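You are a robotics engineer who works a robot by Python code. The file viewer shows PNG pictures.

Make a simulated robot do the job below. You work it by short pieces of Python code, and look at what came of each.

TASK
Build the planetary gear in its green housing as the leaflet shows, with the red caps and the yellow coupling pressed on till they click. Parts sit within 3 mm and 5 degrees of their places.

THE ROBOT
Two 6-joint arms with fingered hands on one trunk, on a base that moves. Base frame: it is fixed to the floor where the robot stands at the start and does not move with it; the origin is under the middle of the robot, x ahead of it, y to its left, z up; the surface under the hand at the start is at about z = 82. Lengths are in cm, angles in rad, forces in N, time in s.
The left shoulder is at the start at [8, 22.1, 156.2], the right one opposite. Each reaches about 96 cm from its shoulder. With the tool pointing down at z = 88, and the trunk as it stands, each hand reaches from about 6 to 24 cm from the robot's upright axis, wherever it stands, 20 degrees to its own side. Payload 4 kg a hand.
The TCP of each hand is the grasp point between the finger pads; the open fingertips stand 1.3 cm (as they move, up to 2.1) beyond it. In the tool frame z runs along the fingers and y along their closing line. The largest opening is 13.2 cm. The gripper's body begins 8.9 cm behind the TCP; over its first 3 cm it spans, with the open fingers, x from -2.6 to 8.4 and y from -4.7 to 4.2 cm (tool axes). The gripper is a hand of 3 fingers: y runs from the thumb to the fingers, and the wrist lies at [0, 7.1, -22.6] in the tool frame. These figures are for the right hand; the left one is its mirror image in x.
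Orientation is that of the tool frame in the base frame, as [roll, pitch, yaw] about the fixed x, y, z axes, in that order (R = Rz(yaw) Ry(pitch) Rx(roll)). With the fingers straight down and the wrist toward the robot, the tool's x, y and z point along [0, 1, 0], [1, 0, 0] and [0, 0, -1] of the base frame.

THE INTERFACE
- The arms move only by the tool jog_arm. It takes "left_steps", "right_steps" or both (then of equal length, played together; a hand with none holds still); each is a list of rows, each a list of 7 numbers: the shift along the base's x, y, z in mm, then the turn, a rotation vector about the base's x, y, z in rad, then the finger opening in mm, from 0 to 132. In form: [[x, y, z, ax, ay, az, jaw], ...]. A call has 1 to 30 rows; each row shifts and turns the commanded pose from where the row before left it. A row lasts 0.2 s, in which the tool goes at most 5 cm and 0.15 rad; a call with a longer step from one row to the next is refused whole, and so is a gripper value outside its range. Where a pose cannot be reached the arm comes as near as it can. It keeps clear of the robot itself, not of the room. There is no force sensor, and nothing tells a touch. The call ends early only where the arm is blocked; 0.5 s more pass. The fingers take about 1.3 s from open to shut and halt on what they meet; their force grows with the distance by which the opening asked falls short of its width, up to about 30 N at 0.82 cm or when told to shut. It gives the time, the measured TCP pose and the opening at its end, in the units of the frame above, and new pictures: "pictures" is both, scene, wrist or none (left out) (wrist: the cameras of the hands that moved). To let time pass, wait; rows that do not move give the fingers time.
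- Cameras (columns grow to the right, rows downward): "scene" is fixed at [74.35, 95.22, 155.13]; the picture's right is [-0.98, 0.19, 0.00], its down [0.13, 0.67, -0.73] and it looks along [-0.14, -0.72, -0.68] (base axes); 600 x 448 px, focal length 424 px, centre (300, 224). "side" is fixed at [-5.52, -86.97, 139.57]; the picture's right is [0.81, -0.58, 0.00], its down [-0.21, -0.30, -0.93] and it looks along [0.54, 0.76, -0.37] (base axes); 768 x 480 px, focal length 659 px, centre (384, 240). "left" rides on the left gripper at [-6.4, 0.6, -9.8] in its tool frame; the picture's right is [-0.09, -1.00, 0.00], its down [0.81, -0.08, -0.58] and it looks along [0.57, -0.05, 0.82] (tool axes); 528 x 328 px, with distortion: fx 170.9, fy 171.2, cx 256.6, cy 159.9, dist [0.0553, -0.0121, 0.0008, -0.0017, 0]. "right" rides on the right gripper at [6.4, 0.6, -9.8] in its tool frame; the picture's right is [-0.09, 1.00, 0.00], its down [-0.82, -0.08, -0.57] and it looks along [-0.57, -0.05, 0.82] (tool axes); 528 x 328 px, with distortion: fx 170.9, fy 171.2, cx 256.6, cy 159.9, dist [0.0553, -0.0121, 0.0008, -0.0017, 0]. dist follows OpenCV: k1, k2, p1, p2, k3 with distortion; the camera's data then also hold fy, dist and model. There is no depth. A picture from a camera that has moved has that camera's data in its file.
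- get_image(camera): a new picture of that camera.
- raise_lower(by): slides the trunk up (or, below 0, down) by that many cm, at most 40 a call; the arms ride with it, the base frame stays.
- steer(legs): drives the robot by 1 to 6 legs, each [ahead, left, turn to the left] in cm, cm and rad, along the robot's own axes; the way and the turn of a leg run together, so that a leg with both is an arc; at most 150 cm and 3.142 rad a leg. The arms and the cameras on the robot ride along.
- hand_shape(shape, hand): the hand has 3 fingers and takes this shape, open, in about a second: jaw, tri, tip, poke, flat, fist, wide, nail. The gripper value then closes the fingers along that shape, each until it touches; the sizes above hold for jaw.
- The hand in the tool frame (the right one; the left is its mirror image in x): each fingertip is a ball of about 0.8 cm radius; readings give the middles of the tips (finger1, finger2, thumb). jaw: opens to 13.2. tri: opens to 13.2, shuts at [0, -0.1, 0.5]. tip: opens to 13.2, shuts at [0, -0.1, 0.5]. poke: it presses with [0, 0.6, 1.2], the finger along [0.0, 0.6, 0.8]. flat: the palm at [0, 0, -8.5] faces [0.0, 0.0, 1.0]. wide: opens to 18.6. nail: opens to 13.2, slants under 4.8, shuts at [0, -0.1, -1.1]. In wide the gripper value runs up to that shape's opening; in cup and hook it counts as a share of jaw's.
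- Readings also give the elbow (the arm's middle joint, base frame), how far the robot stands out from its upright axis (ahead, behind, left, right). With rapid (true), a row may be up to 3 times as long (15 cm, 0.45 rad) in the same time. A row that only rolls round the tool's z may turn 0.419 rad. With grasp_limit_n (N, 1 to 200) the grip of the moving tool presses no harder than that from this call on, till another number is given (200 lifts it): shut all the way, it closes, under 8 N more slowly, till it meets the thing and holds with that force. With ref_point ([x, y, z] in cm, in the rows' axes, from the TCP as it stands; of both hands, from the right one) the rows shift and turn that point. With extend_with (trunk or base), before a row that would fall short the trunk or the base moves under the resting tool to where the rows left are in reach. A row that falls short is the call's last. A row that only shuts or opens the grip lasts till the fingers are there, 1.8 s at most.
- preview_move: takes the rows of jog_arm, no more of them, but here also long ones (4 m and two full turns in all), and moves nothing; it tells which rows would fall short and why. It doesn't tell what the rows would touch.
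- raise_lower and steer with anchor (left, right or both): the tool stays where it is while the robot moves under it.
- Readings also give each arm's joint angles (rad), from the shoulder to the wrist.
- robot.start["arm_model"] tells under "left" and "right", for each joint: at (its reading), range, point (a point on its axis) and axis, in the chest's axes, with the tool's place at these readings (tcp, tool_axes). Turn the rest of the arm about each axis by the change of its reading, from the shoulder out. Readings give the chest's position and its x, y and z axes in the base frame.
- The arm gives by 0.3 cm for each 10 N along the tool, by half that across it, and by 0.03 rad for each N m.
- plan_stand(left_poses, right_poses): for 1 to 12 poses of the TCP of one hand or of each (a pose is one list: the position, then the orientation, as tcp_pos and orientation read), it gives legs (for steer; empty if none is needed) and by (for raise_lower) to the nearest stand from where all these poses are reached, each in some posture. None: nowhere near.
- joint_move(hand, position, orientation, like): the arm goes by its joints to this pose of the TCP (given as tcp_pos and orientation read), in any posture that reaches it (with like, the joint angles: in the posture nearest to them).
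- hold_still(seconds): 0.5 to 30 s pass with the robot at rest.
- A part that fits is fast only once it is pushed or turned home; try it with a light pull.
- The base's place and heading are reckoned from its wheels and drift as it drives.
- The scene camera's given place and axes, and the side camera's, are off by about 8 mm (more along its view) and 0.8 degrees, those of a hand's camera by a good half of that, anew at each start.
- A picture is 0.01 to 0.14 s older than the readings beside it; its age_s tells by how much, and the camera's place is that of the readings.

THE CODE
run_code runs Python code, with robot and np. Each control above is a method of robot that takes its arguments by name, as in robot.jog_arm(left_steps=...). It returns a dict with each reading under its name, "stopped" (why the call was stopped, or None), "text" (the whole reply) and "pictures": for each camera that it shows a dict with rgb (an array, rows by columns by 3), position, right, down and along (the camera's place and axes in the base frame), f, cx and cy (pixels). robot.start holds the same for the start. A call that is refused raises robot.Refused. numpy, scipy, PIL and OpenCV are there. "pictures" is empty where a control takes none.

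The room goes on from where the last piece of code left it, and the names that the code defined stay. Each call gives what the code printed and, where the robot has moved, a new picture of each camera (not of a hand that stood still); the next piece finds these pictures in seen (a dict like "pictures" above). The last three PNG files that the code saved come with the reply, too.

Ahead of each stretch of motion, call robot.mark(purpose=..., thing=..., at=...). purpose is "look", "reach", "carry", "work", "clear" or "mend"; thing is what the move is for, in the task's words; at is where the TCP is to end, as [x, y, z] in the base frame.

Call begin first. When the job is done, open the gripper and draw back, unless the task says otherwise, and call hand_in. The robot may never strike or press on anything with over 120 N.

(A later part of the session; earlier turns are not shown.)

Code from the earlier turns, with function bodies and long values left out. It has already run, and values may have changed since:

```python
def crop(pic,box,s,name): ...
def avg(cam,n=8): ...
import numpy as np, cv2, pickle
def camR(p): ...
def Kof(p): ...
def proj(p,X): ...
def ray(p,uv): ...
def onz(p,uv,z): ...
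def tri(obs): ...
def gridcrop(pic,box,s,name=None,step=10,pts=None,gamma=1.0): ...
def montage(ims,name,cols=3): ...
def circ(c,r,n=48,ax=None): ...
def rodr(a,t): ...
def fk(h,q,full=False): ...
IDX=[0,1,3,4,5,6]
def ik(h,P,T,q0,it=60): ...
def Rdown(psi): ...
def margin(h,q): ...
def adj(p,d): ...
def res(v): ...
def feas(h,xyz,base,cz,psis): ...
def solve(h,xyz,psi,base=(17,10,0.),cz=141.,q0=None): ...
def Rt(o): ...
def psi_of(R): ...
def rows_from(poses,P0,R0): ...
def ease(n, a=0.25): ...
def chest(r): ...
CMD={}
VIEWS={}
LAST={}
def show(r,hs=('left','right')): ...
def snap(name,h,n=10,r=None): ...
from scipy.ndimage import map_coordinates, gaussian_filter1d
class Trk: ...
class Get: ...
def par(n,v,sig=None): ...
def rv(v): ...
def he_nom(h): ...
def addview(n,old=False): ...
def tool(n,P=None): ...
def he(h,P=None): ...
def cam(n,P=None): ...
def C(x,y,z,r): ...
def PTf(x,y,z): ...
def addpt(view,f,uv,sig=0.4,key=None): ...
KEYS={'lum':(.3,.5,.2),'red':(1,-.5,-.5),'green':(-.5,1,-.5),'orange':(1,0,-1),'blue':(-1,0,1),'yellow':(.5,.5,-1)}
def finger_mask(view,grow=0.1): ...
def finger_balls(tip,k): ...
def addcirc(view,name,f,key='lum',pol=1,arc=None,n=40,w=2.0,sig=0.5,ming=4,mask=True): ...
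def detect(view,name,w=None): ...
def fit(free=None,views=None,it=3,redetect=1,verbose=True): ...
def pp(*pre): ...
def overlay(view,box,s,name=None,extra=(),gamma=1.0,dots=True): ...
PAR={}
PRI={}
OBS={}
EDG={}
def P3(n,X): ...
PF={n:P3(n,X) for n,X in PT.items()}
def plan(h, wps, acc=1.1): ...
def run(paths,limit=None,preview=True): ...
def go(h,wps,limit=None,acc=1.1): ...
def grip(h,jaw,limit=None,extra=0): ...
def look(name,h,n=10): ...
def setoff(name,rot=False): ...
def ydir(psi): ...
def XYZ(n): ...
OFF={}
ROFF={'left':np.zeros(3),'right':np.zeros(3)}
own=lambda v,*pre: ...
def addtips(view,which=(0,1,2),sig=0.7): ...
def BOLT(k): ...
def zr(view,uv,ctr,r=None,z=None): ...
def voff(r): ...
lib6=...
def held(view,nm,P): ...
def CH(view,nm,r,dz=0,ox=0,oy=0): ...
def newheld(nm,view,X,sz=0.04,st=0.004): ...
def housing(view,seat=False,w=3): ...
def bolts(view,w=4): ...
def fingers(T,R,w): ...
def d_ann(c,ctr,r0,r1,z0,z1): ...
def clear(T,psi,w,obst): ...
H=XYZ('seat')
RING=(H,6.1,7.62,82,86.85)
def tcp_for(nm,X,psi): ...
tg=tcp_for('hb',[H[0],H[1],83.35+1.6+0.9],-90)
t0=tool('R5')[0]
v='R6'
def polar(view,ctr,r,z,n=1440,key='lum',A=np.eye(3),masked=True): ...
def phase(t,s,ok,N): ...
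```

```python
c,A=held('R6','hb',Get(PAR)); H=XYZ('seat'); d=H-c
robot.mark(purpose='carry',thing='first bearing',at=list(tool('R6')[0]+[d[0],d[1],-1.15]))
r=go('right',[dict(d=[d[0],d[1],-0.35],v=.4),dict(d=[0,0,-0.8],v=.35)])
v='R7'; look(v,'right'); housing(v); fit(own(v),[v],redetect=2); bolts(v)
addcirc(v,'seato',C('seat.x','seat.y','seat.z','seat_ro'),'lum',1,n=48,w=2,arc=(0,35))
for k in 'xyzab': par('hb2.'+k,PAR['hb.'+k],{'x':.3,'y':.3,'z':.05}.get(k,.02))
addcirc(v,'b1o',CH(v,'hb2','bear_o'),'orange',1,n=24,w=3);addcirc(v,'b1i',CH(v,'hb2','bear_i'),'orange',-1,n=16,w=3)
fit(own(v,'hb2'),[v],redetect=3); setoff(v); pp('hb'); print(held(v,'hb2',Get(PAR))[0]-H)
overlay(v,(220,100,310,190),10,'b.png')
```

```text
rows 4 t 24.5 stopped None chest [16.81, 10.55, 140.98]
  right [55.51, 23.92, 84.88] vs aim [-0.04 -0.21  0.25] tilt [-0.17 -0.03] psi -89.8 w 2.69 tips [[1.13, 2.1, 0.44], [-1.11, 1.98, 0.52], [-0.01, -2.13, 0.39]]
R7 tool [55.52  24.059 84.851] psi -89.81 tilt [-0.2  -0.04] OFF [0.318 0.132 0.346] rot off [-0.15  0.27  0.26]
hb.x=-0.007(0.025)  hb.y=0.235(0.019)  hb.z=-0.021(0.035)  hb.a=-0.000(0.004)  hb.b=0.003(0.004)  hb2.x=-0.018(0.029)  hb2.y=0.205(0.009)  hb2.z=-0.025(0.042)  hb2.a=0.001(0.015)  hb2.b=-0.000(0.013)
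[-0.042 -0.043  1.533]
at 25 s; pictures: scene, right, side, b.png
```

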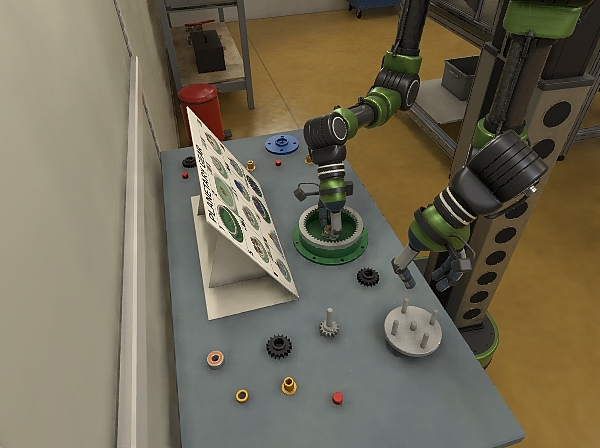

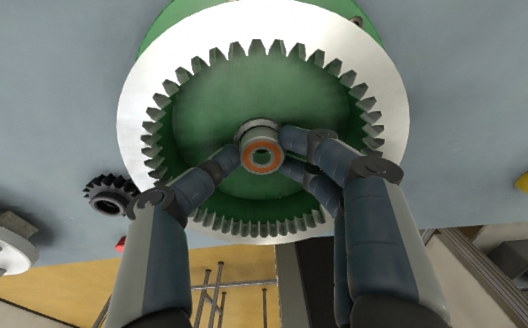

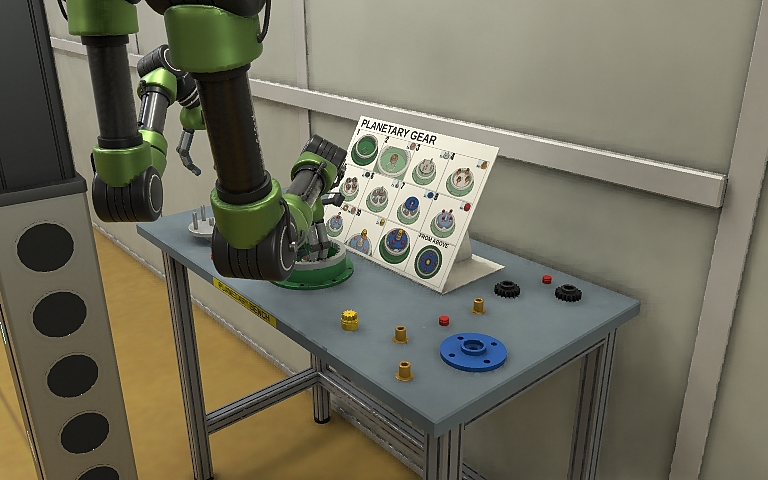

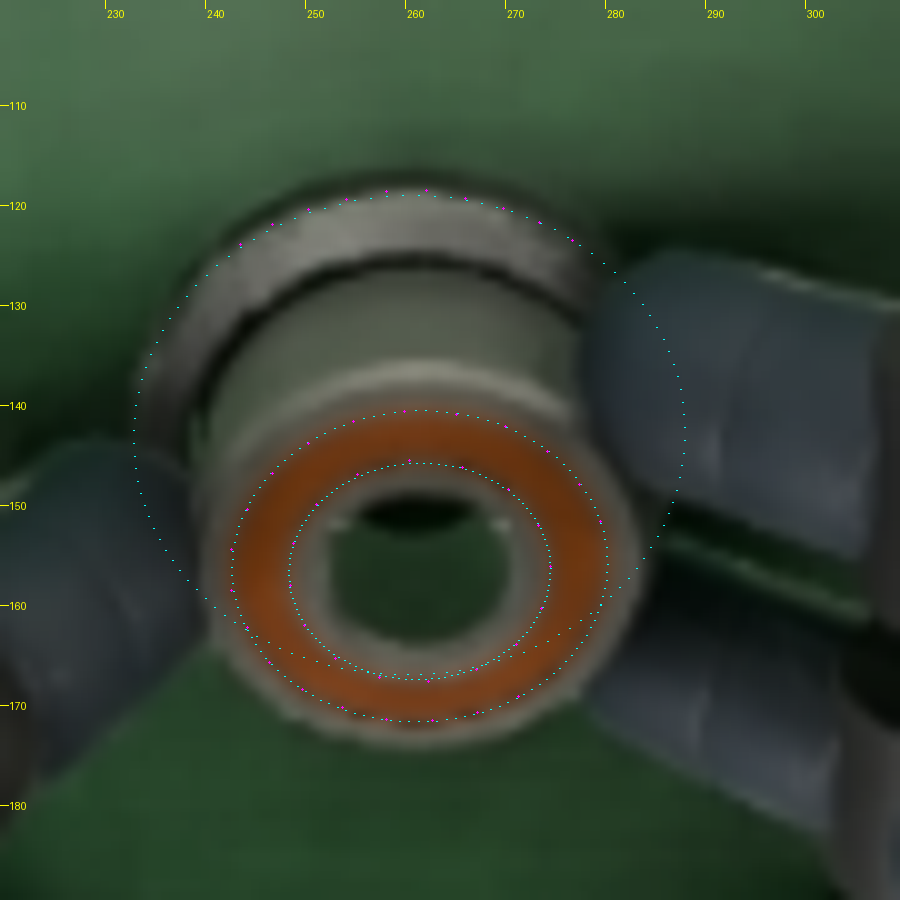

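```python
r=go('right',[dict(d=[0.04,0.04,-0.32],v=.3)])
v='R8'; look(v,'right',4); housing(v); fit(own(v),[v],redetect=2); setoff(v)
def heldcopy(a,b,sz=.05,sa=.02):
    for k in 'xyzab': par(b+'.'+k,PAR[a+'.'+k],{'x':.3,'y':.3,'z':sz}.get(k,sa))
heldcopy('hb','hb3')
addcirc(v,'b1o',CH(v,'hb3','bear_o'),'orange',1,n=24,w=3);addcirc(v,'b1i',CH(v,'hb3','bear_i'),'orange',-1,n=16,w=3)
fit(own(v,'hb3'),[v],redetect=3); pp('hb3'); e=held(v,'hb3',Get(PAR))[0]-H; print(e)
if e[2]<1.42 and np.hypot(*e[:2])<0.1:
    robot.mark(purpose='clear',thing='first bearing',at=list(tool(v)[0]))
    r=grip('right',37)
    v='R9'; look(v,'right'); housing(v); fit(own(v),[v],redetect=2); P3('b1f',[H[0],H[1],84.35]); PRI['b1f.x']=(H[0],.03); PRI['b1f.y']=(H[1],.03)
    addcirc(v,'b1o',C('b1f.x','b1f.y','b1f.z','bear_o'),'orange',1,n=24,w=4);addcirc(v,'b1i',C('b1f.x','b1f.y','b1f.z','bear_i'),'orange',-1,n=16,w=4)
    fit(own(v,'b1f'),[v],redetect=3); pp('b1f')
overlay(v,(220,100,310,190),10,'b.png')
```

```text
rows 2 t 25.2 stopped None chest [16.76, 10.5, 140.98]
  right [55.62, 24.0, 84.81] vs aim [ 0.06 -0.1   0.28] tilt [-0.17 -0.21] psi -89.9 w 2.8 tips [[1.22, 2.1, 0.4], [-1.21, 2.02, 0.35], [-0.01, -2.13, 0.39]]
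R8 tool [55.524 24.036 84.785] psi -89.94 tilt [-0.09 -0.19] OFF [0.282 0.068 0.6  ] rot off [-0.31  0.17  0.14]
hb3.x=-0.036(0.029)  hb3.y=0.186(0.009)  hb3.z=-0.027(0.042)  hb3.a=-0.006(0.015)  hb3.b=-0.001(0.013)
[-0.056 -0.047  1.47 ]
at 25 s; pictures: scene, side, b.png
```

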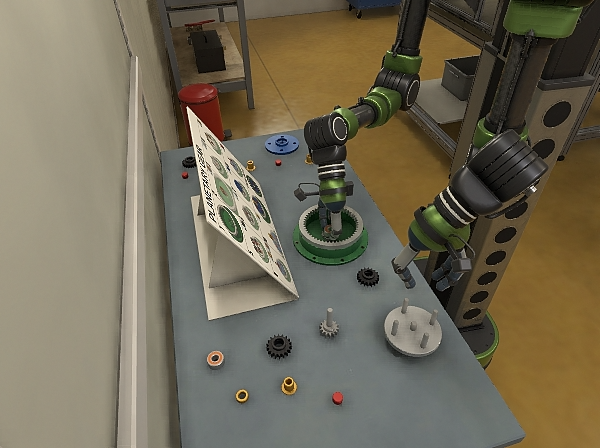

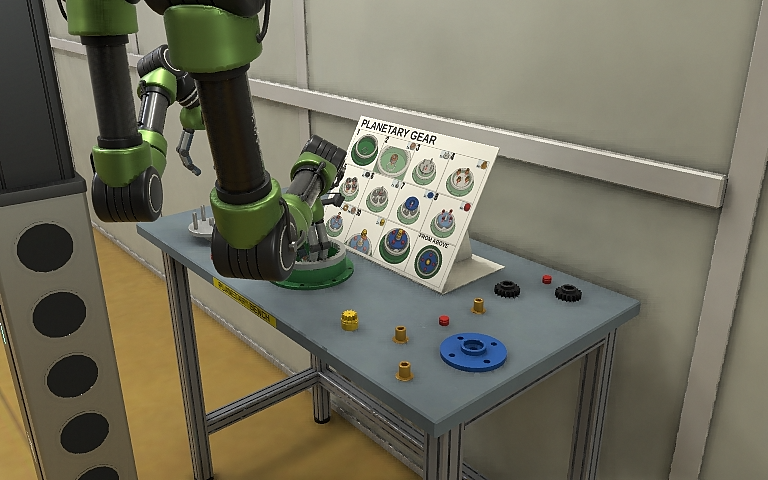

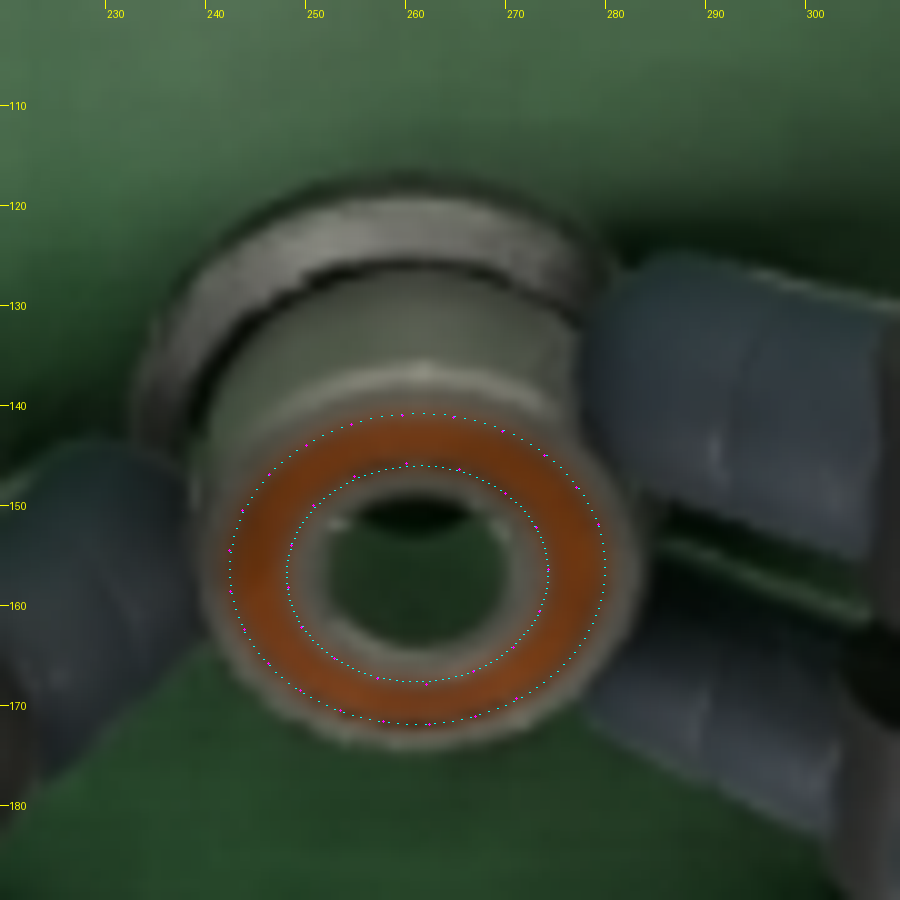

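```python
look('R8b','right',24)
ims=[gridcrop(VIEWS[n],(226,108,296,178),9,None,10,gamma=0.6) for n in ['R7','R8b']]
ims.append(gridcrop(VIEWS['R3'],(0,10,100,100),6.3,None,10)); ims.append(gridcrop(VIEWS['R4'],(226,108,296,178),9,None,10,gamma=0.6))
montage(ims,'a.png',2)
```

```text
at 25 s; pictures: a.png
```

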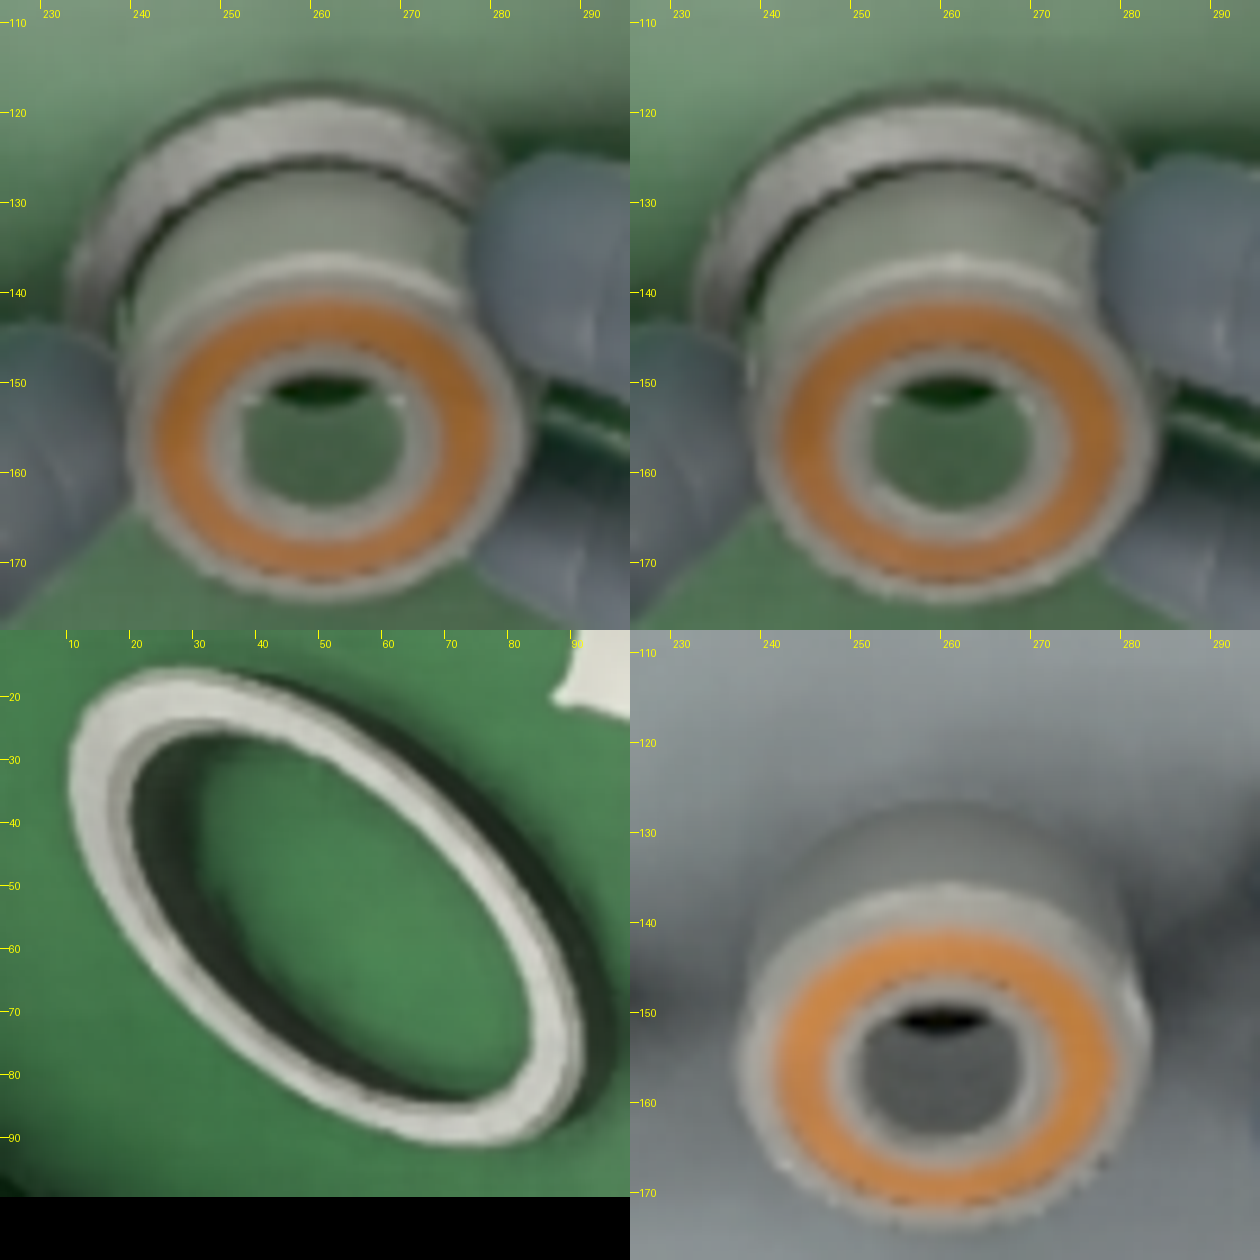

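```python
r=go('right',[dict(d=[0.07,0.09,0.18],v=.2)])
def checkb(v,nm,prev):
    look(v,'right',6); housing(v); fit(own(v),[v],redetect=2); heldcopy(prev,nm)
    addcirc(v,'b1o',CH(v,nm,'bear_o'),'orange',1,n=24,w=3);addcirc(v,'b1i',CH(v,nm,'bear_i'),'orange',-1,n=16,w=3)
    fit(own(v,nm+'.'),[v],redetect=3); setoff(v); pp(nm+'.'); e=held(v,nm,Get(PAR))[0]-H; print(e); return e
e=checkb('R9','hb4','hb3')
gridcrop(VIEWS['R9'],(226,108,296,178),9,'a.png',10,gamma=0.6)
```

```text
rows 2 t 25.8 stopped None chest [16.76, 10.51, 140.96]
  right [55.56, 24.08, 84.72] vs aim [-0.03 -0.05 -0.25] tilt [-0.29 -0.32] psi -89.9 w 2.79 tips [[1.22, 2.1, 0.4], [-1.21, 2.02, 0.35], [-0.01, -2.13, 0.39]]
R9 tool [55.549 24.086 84.783] psi -89.91 tilt [-0.18 -0.32] OFF [0.237 0.029 0.418] rot off [-0.44  0.26  0.16]
hb4.x=-0.030(0.029)  hb4.y=0.198(0.009)  hb4.z=-0.034(0.042)  hb4.a=-0.009(0.015)  hb4.b=-0.004(0.013)
[-0.025 -0.008  1.474]
at 26 s; pictures: scene, side, a.png
```

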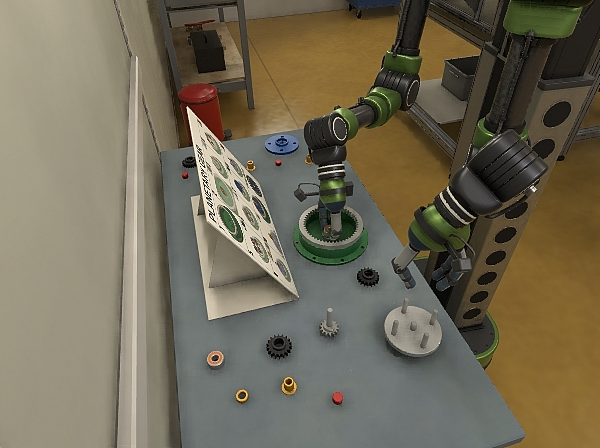

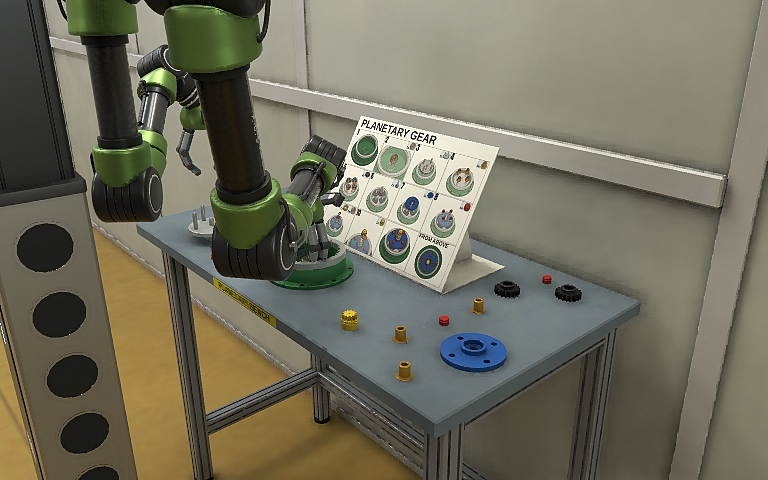

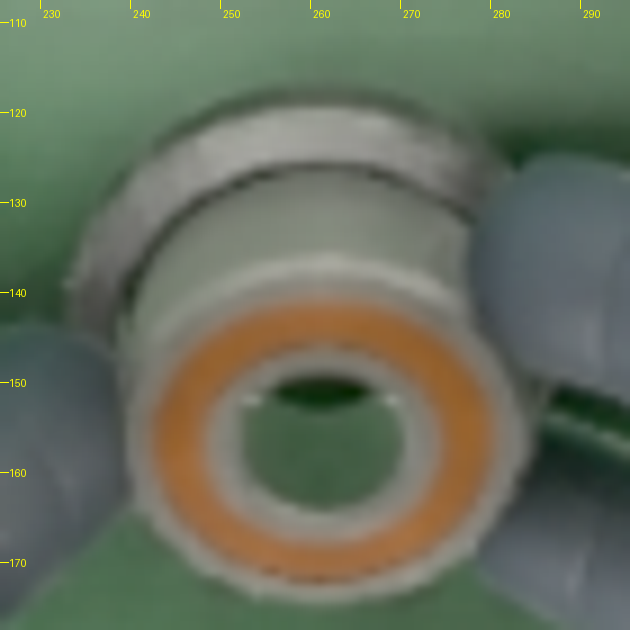

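```python
robot.mark(purpose='clear',thing='first bearing',at=list(tool('R9')[0]))
P,R,j=CMD['right']; P1=P+[-0.03,-0.06,0.2]
r=run({'right':[(P1,R,0),(P1,R,37)]})
v='R10'; look(v,'right'); housing(v); fit(own(v),[v],redetect=2); setoff(v); P3('b1f',[H[0],H[1],84.5]); PRI['b1f.x']=(H[0],.03); PRI['b1f.y']=(H[1],.03)
addcirc(v,'b1o',C('b1f.x','b1f.y','b1f.z','bear_o'),'orange',1,n=24,w=4);addcirc(v,'b1i',C('b1f.x','b1f.y','b1f.z','bear_i'),'orange',-1,n=16,w=4)
fit(own(v,'b1f'),[v],redetect=3); pp('b1f')
overlay(v,(216,100,310,190),10,'b.png',gamma=.6)
```

```text
rows 2 t 27.4 stopped None chest [16.82, 10.43, 141.02]
  right [55.6, 24.12, 84.61] vs aim [ 0.08  0.09 -0.37] tilt [-0.23  0.03] psi -89.9 w 3.58 tips [[1.25, 2.61, 0.52], [-1.24, 2.62, 0.53], [0.02, -2.67, 0.44]]
R10 tool [55.547 24.145 84.649] psi -89.87 tilt [-0.23 -0.  ] OFF [0.266 0.148 0.084] rot off [-0.12  0.31  0.21]
b1f.x=55.516(0.023)  b1f.y=23.902(0.009)  b1f.z=84.318(0.037)
at 27 s; pictures: scene, right, side, b.png
```

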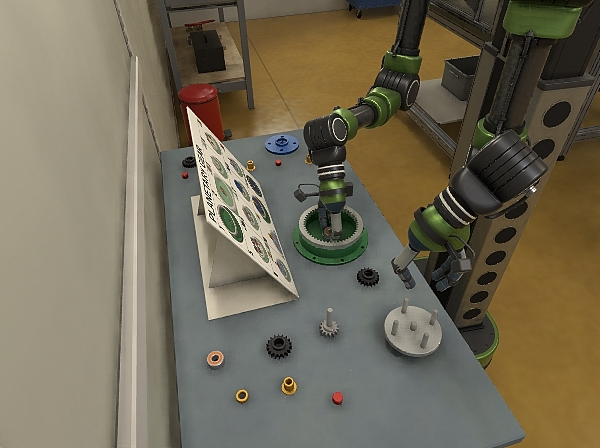

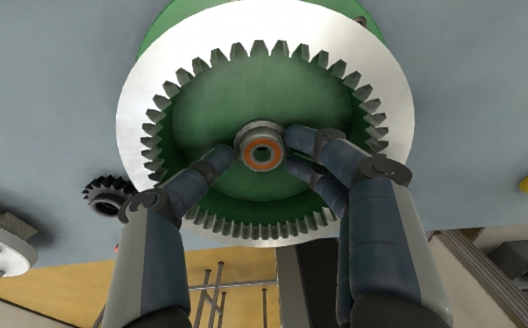

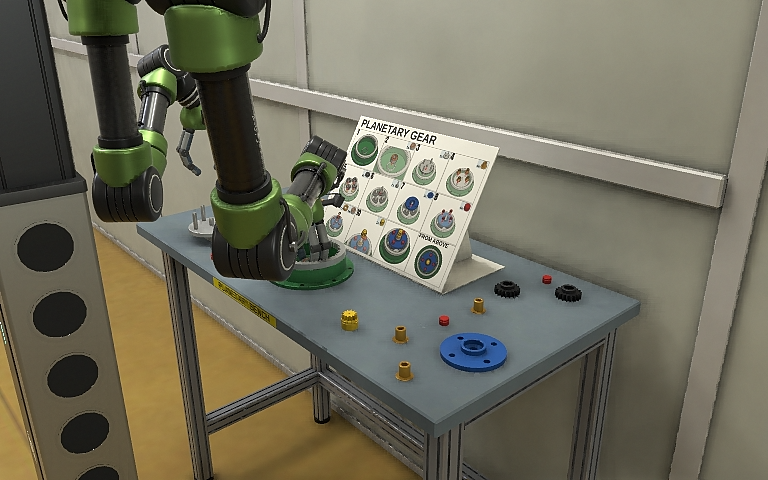

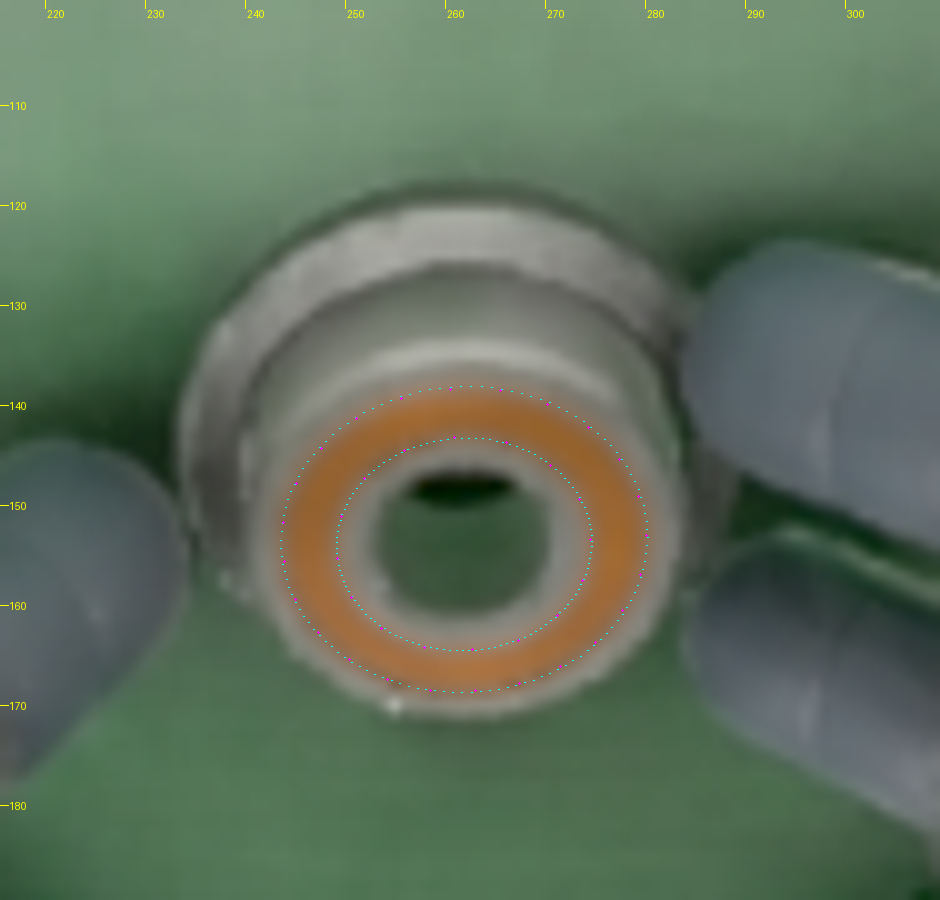

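```python
t0=tool('R10')[0]; b=XYZ('bushB'); tg=np.array([b[0],b[1],87.8])-0.25*ydir(-110)
robot.mark(purpose='clear',thing='first bearing',at=list(tg))
OFF['right']=np.array([0.27,0.12,0.17])
r=go('right',[dict(p=[t0[0],t0[1],93],v=2.5,r=3),dict(p=[tg[0],tg[1],93],psi=-110,v=4.2,r=4),dict(p=tg,v=2)])
look('R11','right')
robot.mark(purpose='reach',thing='carrier',at=[46.9,54.2,86.6])
r=robot.hand_shape(shape='tip',hand='left'); LAST['r']=r; print(r['left_shape'],r['left_width'],r['left_fingertips']); CMD['left'][2]=132
look('L2','left')
```

```text
rows 18 t 31.8 stopped None chest [16.87, 10.22, 141.01]
  right [54.12, -9.48, 87.67] vs aim [ 0.18 -0.03 -0.13] tilt [-0.26  0.13] psi -109.9 w 3.68 tips [[1.25, 2.61, 0.52], [-1.24, 2.62, 0.53], [0.02, -2.67, 0.44]]
tip 13.09 [[-1.12, 7.14, 0.54], [1.15, 7.04, 0.67], [-0.03, -7.31, 0.48]]
at 33 s; pictures: scene, right, left, side
```

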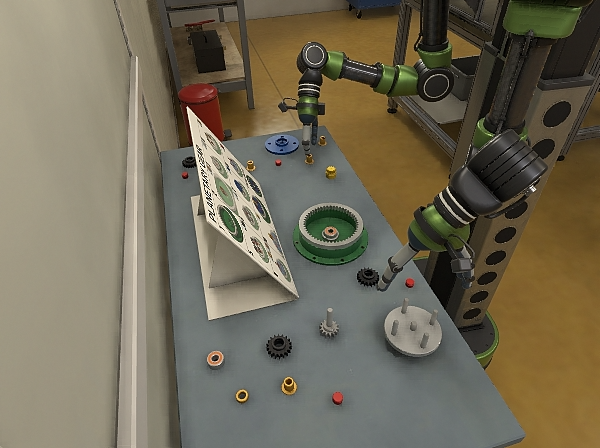

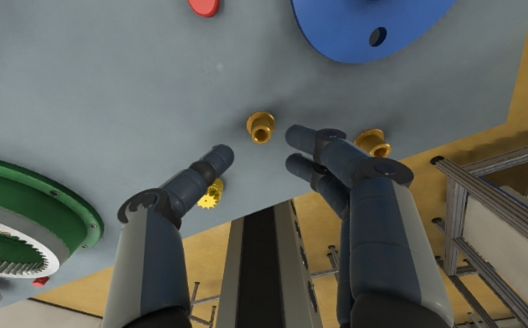

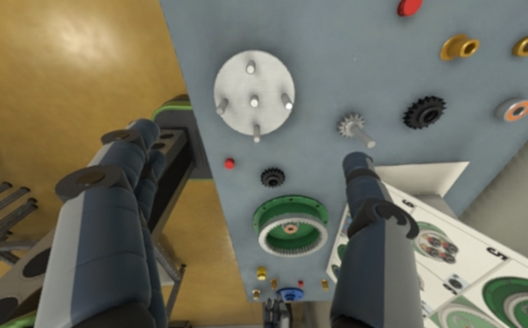

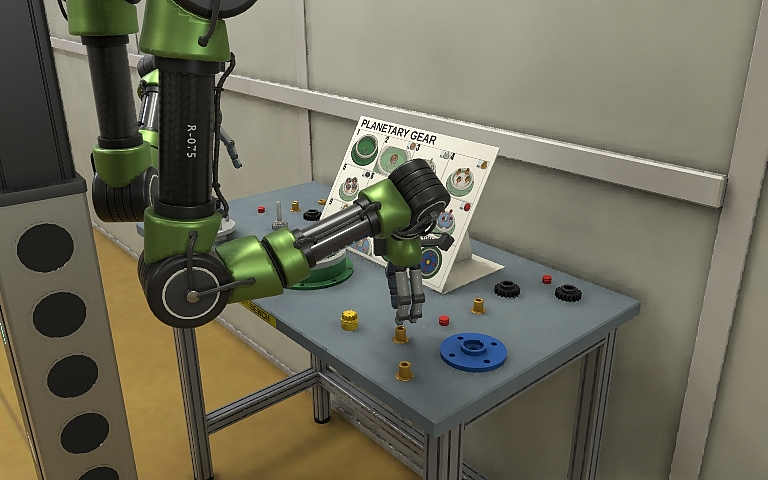

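```python
B2=(16.2,10.2,0.)
for z in [86.6,91.5,94]:
    q,e,pts=solve('left',(46.9,54.2,z),140,B2); print(z,q[IDX].round(2),round(e,3),margin('left',q).min().round(2),pts[3].round(0))
for z in [86.6,91.5,94]:
    q,e,pts=solve('left',(55.5,23.9,z),140,B2); print(z,q[IDX].round(2),round(e,3),margin('left',q).min().round(2),pts[3].round(0))
s=XYZ('stub'); tg=np.array([s[0],s[1],91.3])-0.3*ydir(140)
setoff('L1',True)
r=go('left',[dict(p=tg,psi=140,jaw=20,v=3)])
look('L3','left')
```

```text
86.6 [ 1.   -0.16  2.01  0.73 -1.86  1.66] 0.0 0.14 [ 23.  30. 103.]
91.5 [ 1.   -0.13  2.13  0.76 -1.97  1.76] 0.001 0.03 [ 24.  31. 103.]
94 [ 1.   -0.11  2.18  0.79 -2.01  1.82] 0.645 0.0 [ 24.  32. 103.]
86.6 [-0.14 -0.32  2.14  0.37 -1.23  2.57] 0.002 0.42 [ 16.  33. 104.]
91.5 [-0.14 -0.29  2.26  0.35 -1.37  2.63] 0.0 0.3 [ 18.  33. 104.]
94 [-0.14 -0.26  2.32  0.35 -1.45  2.65] 0.0 0.25 [ 18.  33. 104.]
L1 tool [47.169 54.108 99.234] psi 175.06 tilt [-0.02  0.12] OFF [0.269 0.108 0.194] rot off [0.12 0.02 0.06]
rows 9 t 35.1 stopped None chest [16.88, 10.22, 141.01]
  left [47.22, 54.01, 91.4] vs aim [ 0.09 -0.01  0.1 ] tilt [ 0.11 -0.1 ] psi 139.9 w 2.04 tips [[-1.24, 1.8, 0.47], [1.23, 1.75, 0.47], [-0.04, -1.69, 0.29]]
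at 35 s; pictures: scene, left, side
```

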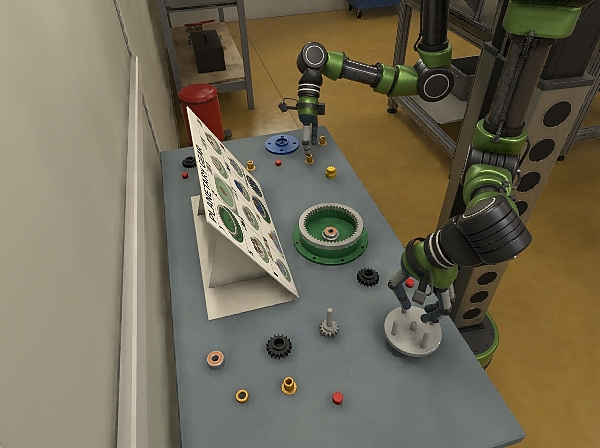

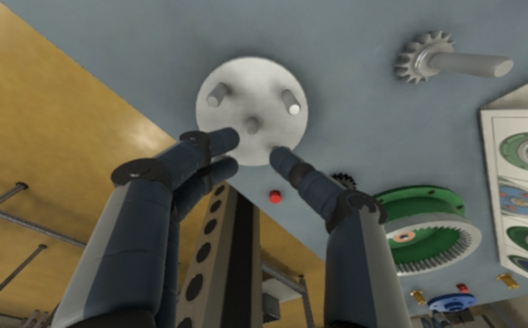

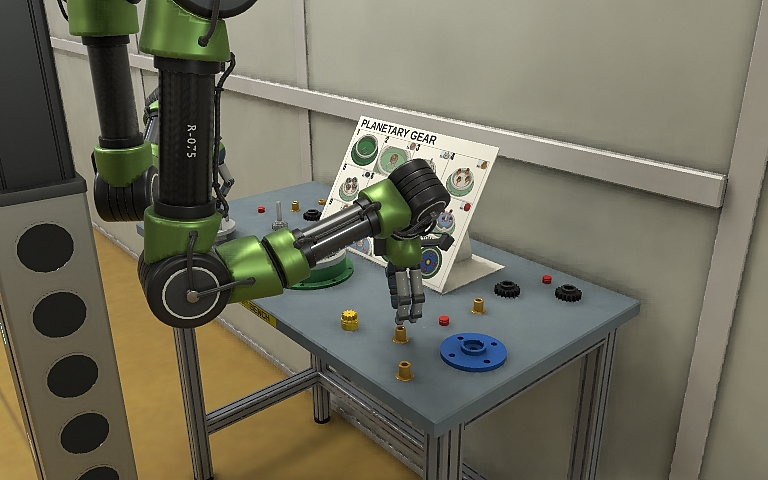

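```python
look('L3','left',24)
v='L3'; addtips(v); addcirc(v,'disc',C('stub.x','stub.y','disc_z','disc_r'),'lum',1,n=64,w=3); housing(v)
addpt(v,PF['capC'],(275,198),0.7)
fit(own(v),[v],redetect=3)
overlay(v,(185,45,320,180),9,'a.png',dots=False); gridcrop(VIEWS[v],(385,20,520,100),9,'b.png',10)
```

```text
('L3', 'tip2') 5 med 0.31 mean -0.18
at 35 s; pictures: a.png, b.png
```

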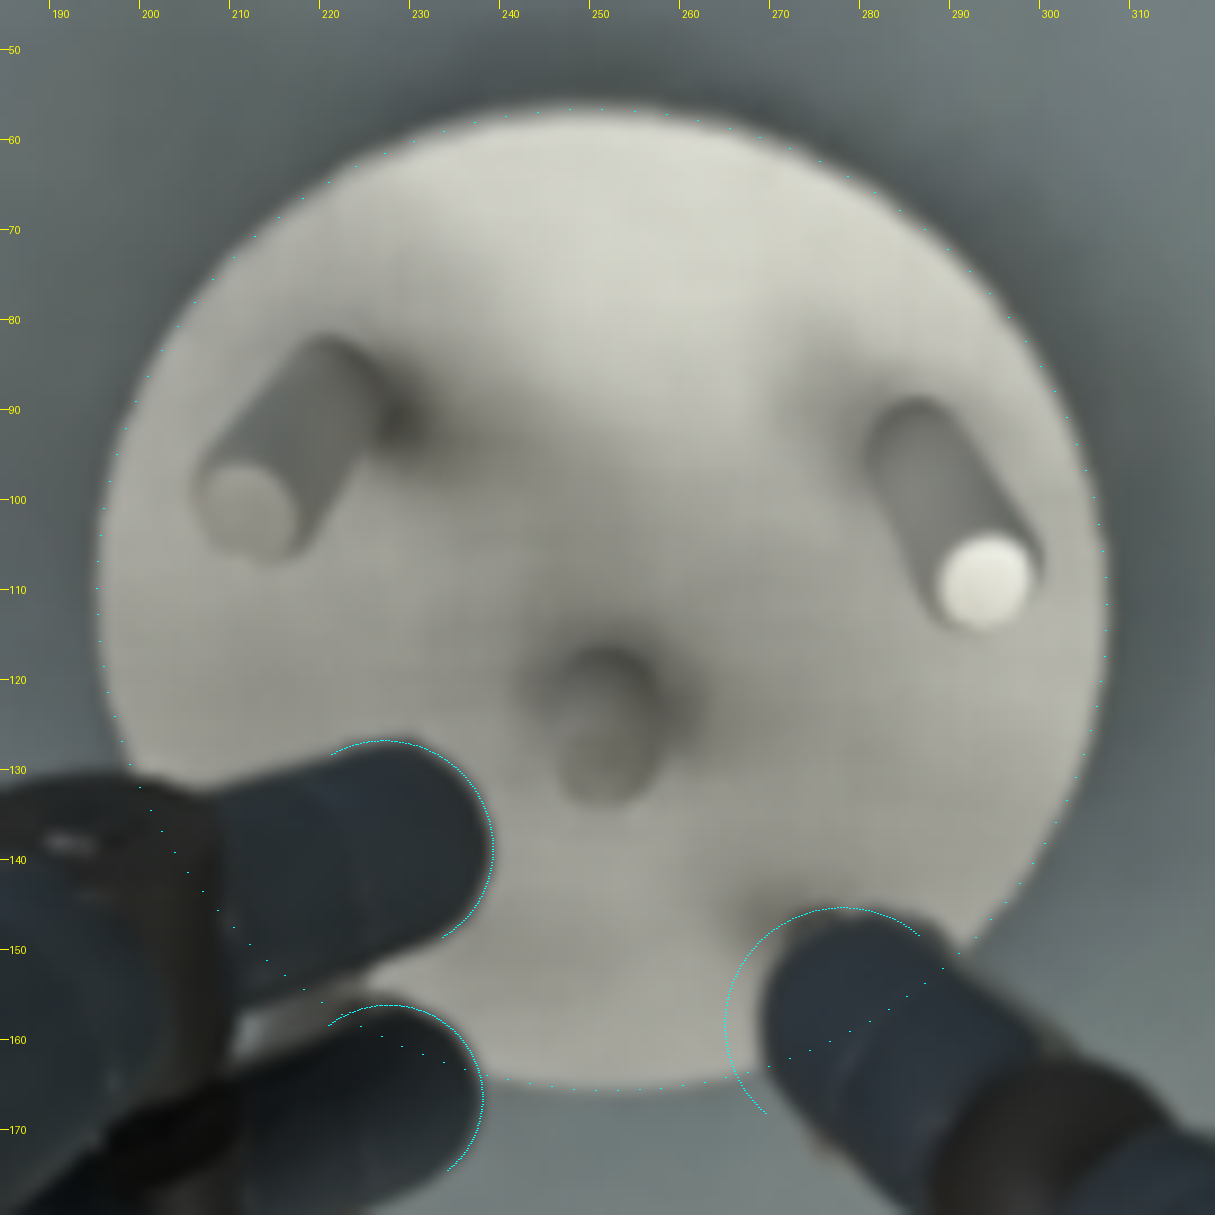

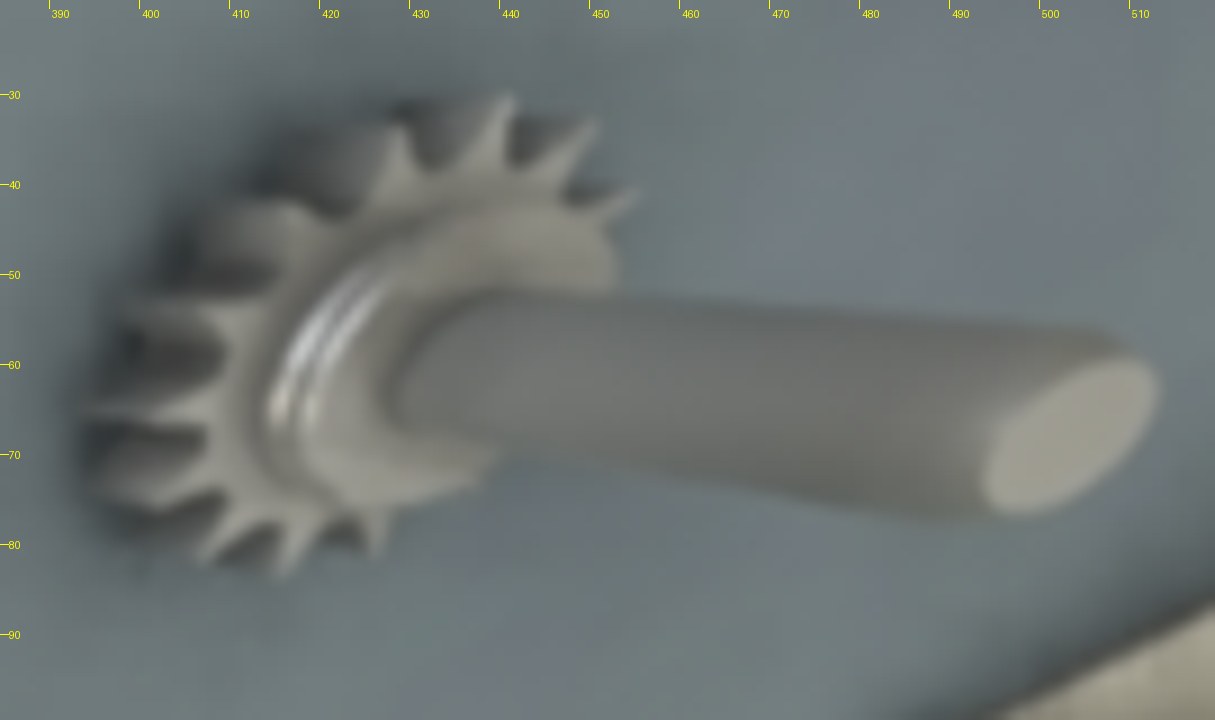

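```python
OBS.pop(('L3','tip2'),None); EDG.pop(('L3','tip2'),None)
par('car_a',np.radians(5)); par('pin_R',4.0,0.03); par('pin_z',88.95); par('pin_rt',0.39); par('pin_r',0.5); par('stub_r',0.6); par('stub_rt',0.5)
def PINC(pre,ang,k,z,r):
    def f(P,t):
        a=P[ang]+k*np.pi/2; return np.c_[P[pre+'.x']+P['pin_R']*np.cos(a)+P[r]*np.cos(t),P[pre+'.y']+P['pin_R']*np.sin(a)+P[r]*np.sin(t),P[z]+0*t]
    return f
for key in [k for k in OBS if len(k)==2 and k[1] in('pin1','pin2','pin3','pin4')]:
    k=int(key[1][3])-1; uv=OBS[key]['uv'][0]
    addpt(key[0],(lambda k:lambda P:PINC('stub','car_a',k,'pin_z',0.)(P,np.zeros(1))[0])(k),uv,0.4,key=key); OBS[key]['c']=3
for k,uv in [(0,(294,109.2)),(1,(211.8,101.3))]: addpt('L3',(lambda k:lambda P:PINC('stub','car_a',k,'pin_z',0.)(P,np.zeros(1))[0])(k),uv,0.3,key=('L3','pin%d'%(k+1)))
addpt('L3',PF['suntop'],(503.5,68),0.4,key=('L3','suntop'))
addtips('L2',(0,2)); addcirc('L2','disc',C('stub.x','stub.y','disc_z','disc_r'),'lum',1,n=48,w=3); housing('L2')
fit(it=2,redetect=2,verbose=0); pp('left','right'); pp('stub','disc','pin_','car_a','suntop','seat')
s=XYZ('stub')
print('stub base',zr('L3',(251.6,116.3),s,r=0.6),'top far',zr('L3',(251.6,134.5),s,r=0.55))
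ex=[circ([s[0],s[1],PAR['disc_z']],0.6,24),circ(s,0.55,24)]+[PINC('stub','car_a',k,z,r)(Get(PAR),np.linspace(0,6.28,24)) for k in range(4) for z,r in [('pin_z',.39),('disc_z',.5)]]
overlay('L3',(185,45,320,180),9,'a.png',ex,dots=False)
def pins(pre,ang): return [np.array([PAR[pre+'.x']+4*np.cos(PAR[ang]+k*np.pi/2),PAR[pre+'.y']+4*np.sin(PAR[ang]+k*np.pi/2),0]) for k in range(4)]
for w in [20,12,2]:
    print(w,clear(s*[1,1,0]+[0,0,86.55]-0.35*ydir(140),140,w,{k:(p,0,.5,84,89) for k,p in enumerate(pins('stub','car_a'))}))
setoff('L3')
```

```text
left.t0=-0.216(0.022)  left.r0=-0.003(0.001)  left.t1=-0.197(0.025)  left.r1=-0.004(0.001)  left.t2=0.229(0.035)  left.r2=-0.000(0.001)  right.t0=0.257(0.019)  right.r0=0.002(0.001)  right.t1=-0.120(0.021)  right.r1=-0.003(0.001)  right.t2=0.019(0.030)  right.r2=-0.004(0.001)
suntop.x=62.158(0.062)  suntop.y=49.613(0.052)  suntop.z=88.961(0.070)  stub.x=46.929(0.036)  stub.y=54.226(0.032)  stub.z=86.694(0.143)  seat.x=55.554(0.025)  seat.y=23.889(0.020)  seat.z=83.338(0.035)  seat_ro=2.095(0.005)  seat_ri=1.639(0.005)  disc_r=5.377(0.014)  disc_z=84.949(0.060)  car_a=0.084(0.003)  pin_R=4.017(0.013)  pin_z=88.970(0.052)  pin_rt=0.390(-1.000)  pin_r=0.500(-1.000)  stub_r=0.600(-1.000)  stub_rt=0.500(-1.000)
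stub base [85.084 81.907] top far [88.817 86.617]
20 {0: np.float64(1.35), 1: np.float64(0.2), 2: np.float64(0.18), 3: np.float64(1.37)}
12 {0: np.float64(1.31), 1: np.float64(0.16), 2: np.float64(0.14), 3: np.float64(1.33)}
2 {0: np.float64(1.26), 1: np.float64(0.19), 2: np.float64(0.18), 3: np.float64(1.28)}
L3 tool [47.12  53.988 91.315] psi 139.87 tilt [ 0.09 -0.  ] OFF [0.263 0.078 0.208] rot off [ 0.12 -0.07 -0.07]
at 35 s; pictures: a.png
```

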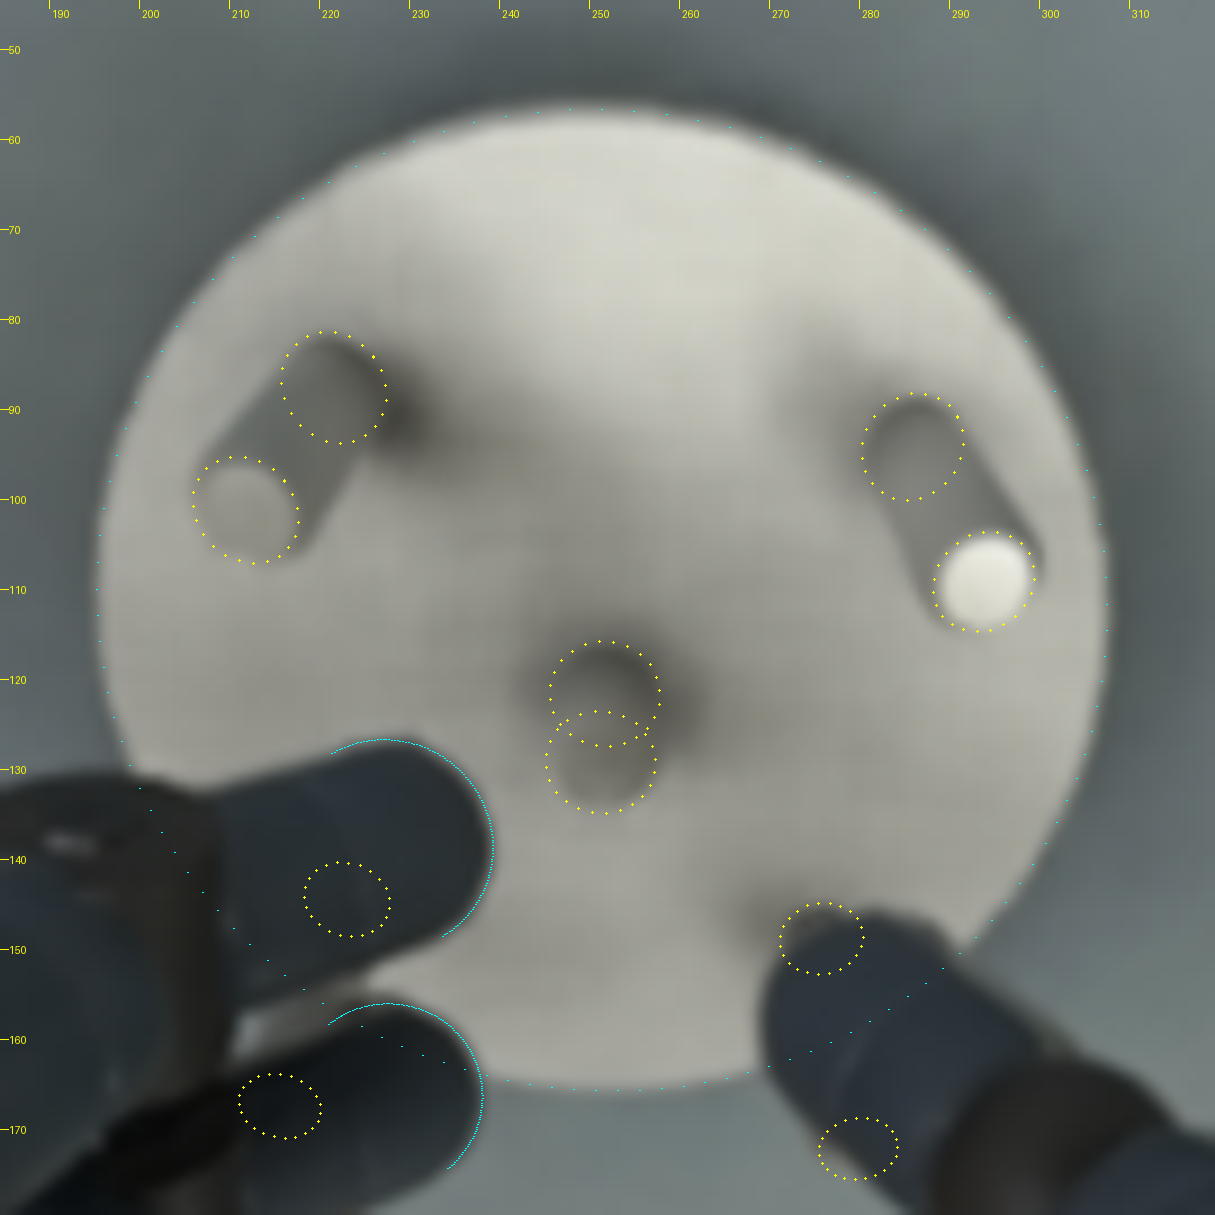

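```python
s=XYZ('stub'); g=np.array([s[0],s[1],86.55])-0.40*ydir(139.8)
robot.mark(purpose='reach',thing='carrier',at=list(g))
ROFF['left']=np.radians([0.12,-0.05,-0.05])
r=go('left',[dict(p=g+[0,0,3.6],psi=139.8,v=1.0),dict(p=g,v=0.8)])
v='L4'; look(v,'left'); addcirc(v,'disc',C('stub.x','stub.y','disc_z','disc_r'),'lum',1,n=64,w=3); housing(v); fit(own(v),[v],redetect=3); setoff(v); print(g)
ex=[circ([s[0],s[1],PAR['disc_z']],0.6,24),circ(s,0.55,24)]+[PINC('stub','car_a',k,z,r)(Get(PAR),np.linspace(0,6.28,24)) for k in range(4) for z,r in [('pin_z',.39),('disc_z',.5)]]
overlay(v,(160,60,350,220),6.5,'a.png',ex,dots=False)
```

```text
rows 7 t 36.9 stopped None chest [16.87, 10.2, 141.01]
  left [47.21, 53.94, 86.5] vs aim [-0.02 -0.03 -0.05] tilt [ 0.04 -0.18] psi 139.9 w 1.97 tips [[-1.24, 1.8, 0.47], [1.23, 1.75, 0.47], [-0.05, -1.84, 0.44]]
L4 tool [47.169 53.939 86.518] psi 139.88 tilt [ 0.09 -0.01] OFF [0.198 0.05  0.176] rot off [ 0.11 -0.14  0.03]
[47.234 53.967 86.55 ]
at 37 s; pictures: scene, left, side, a.png
```

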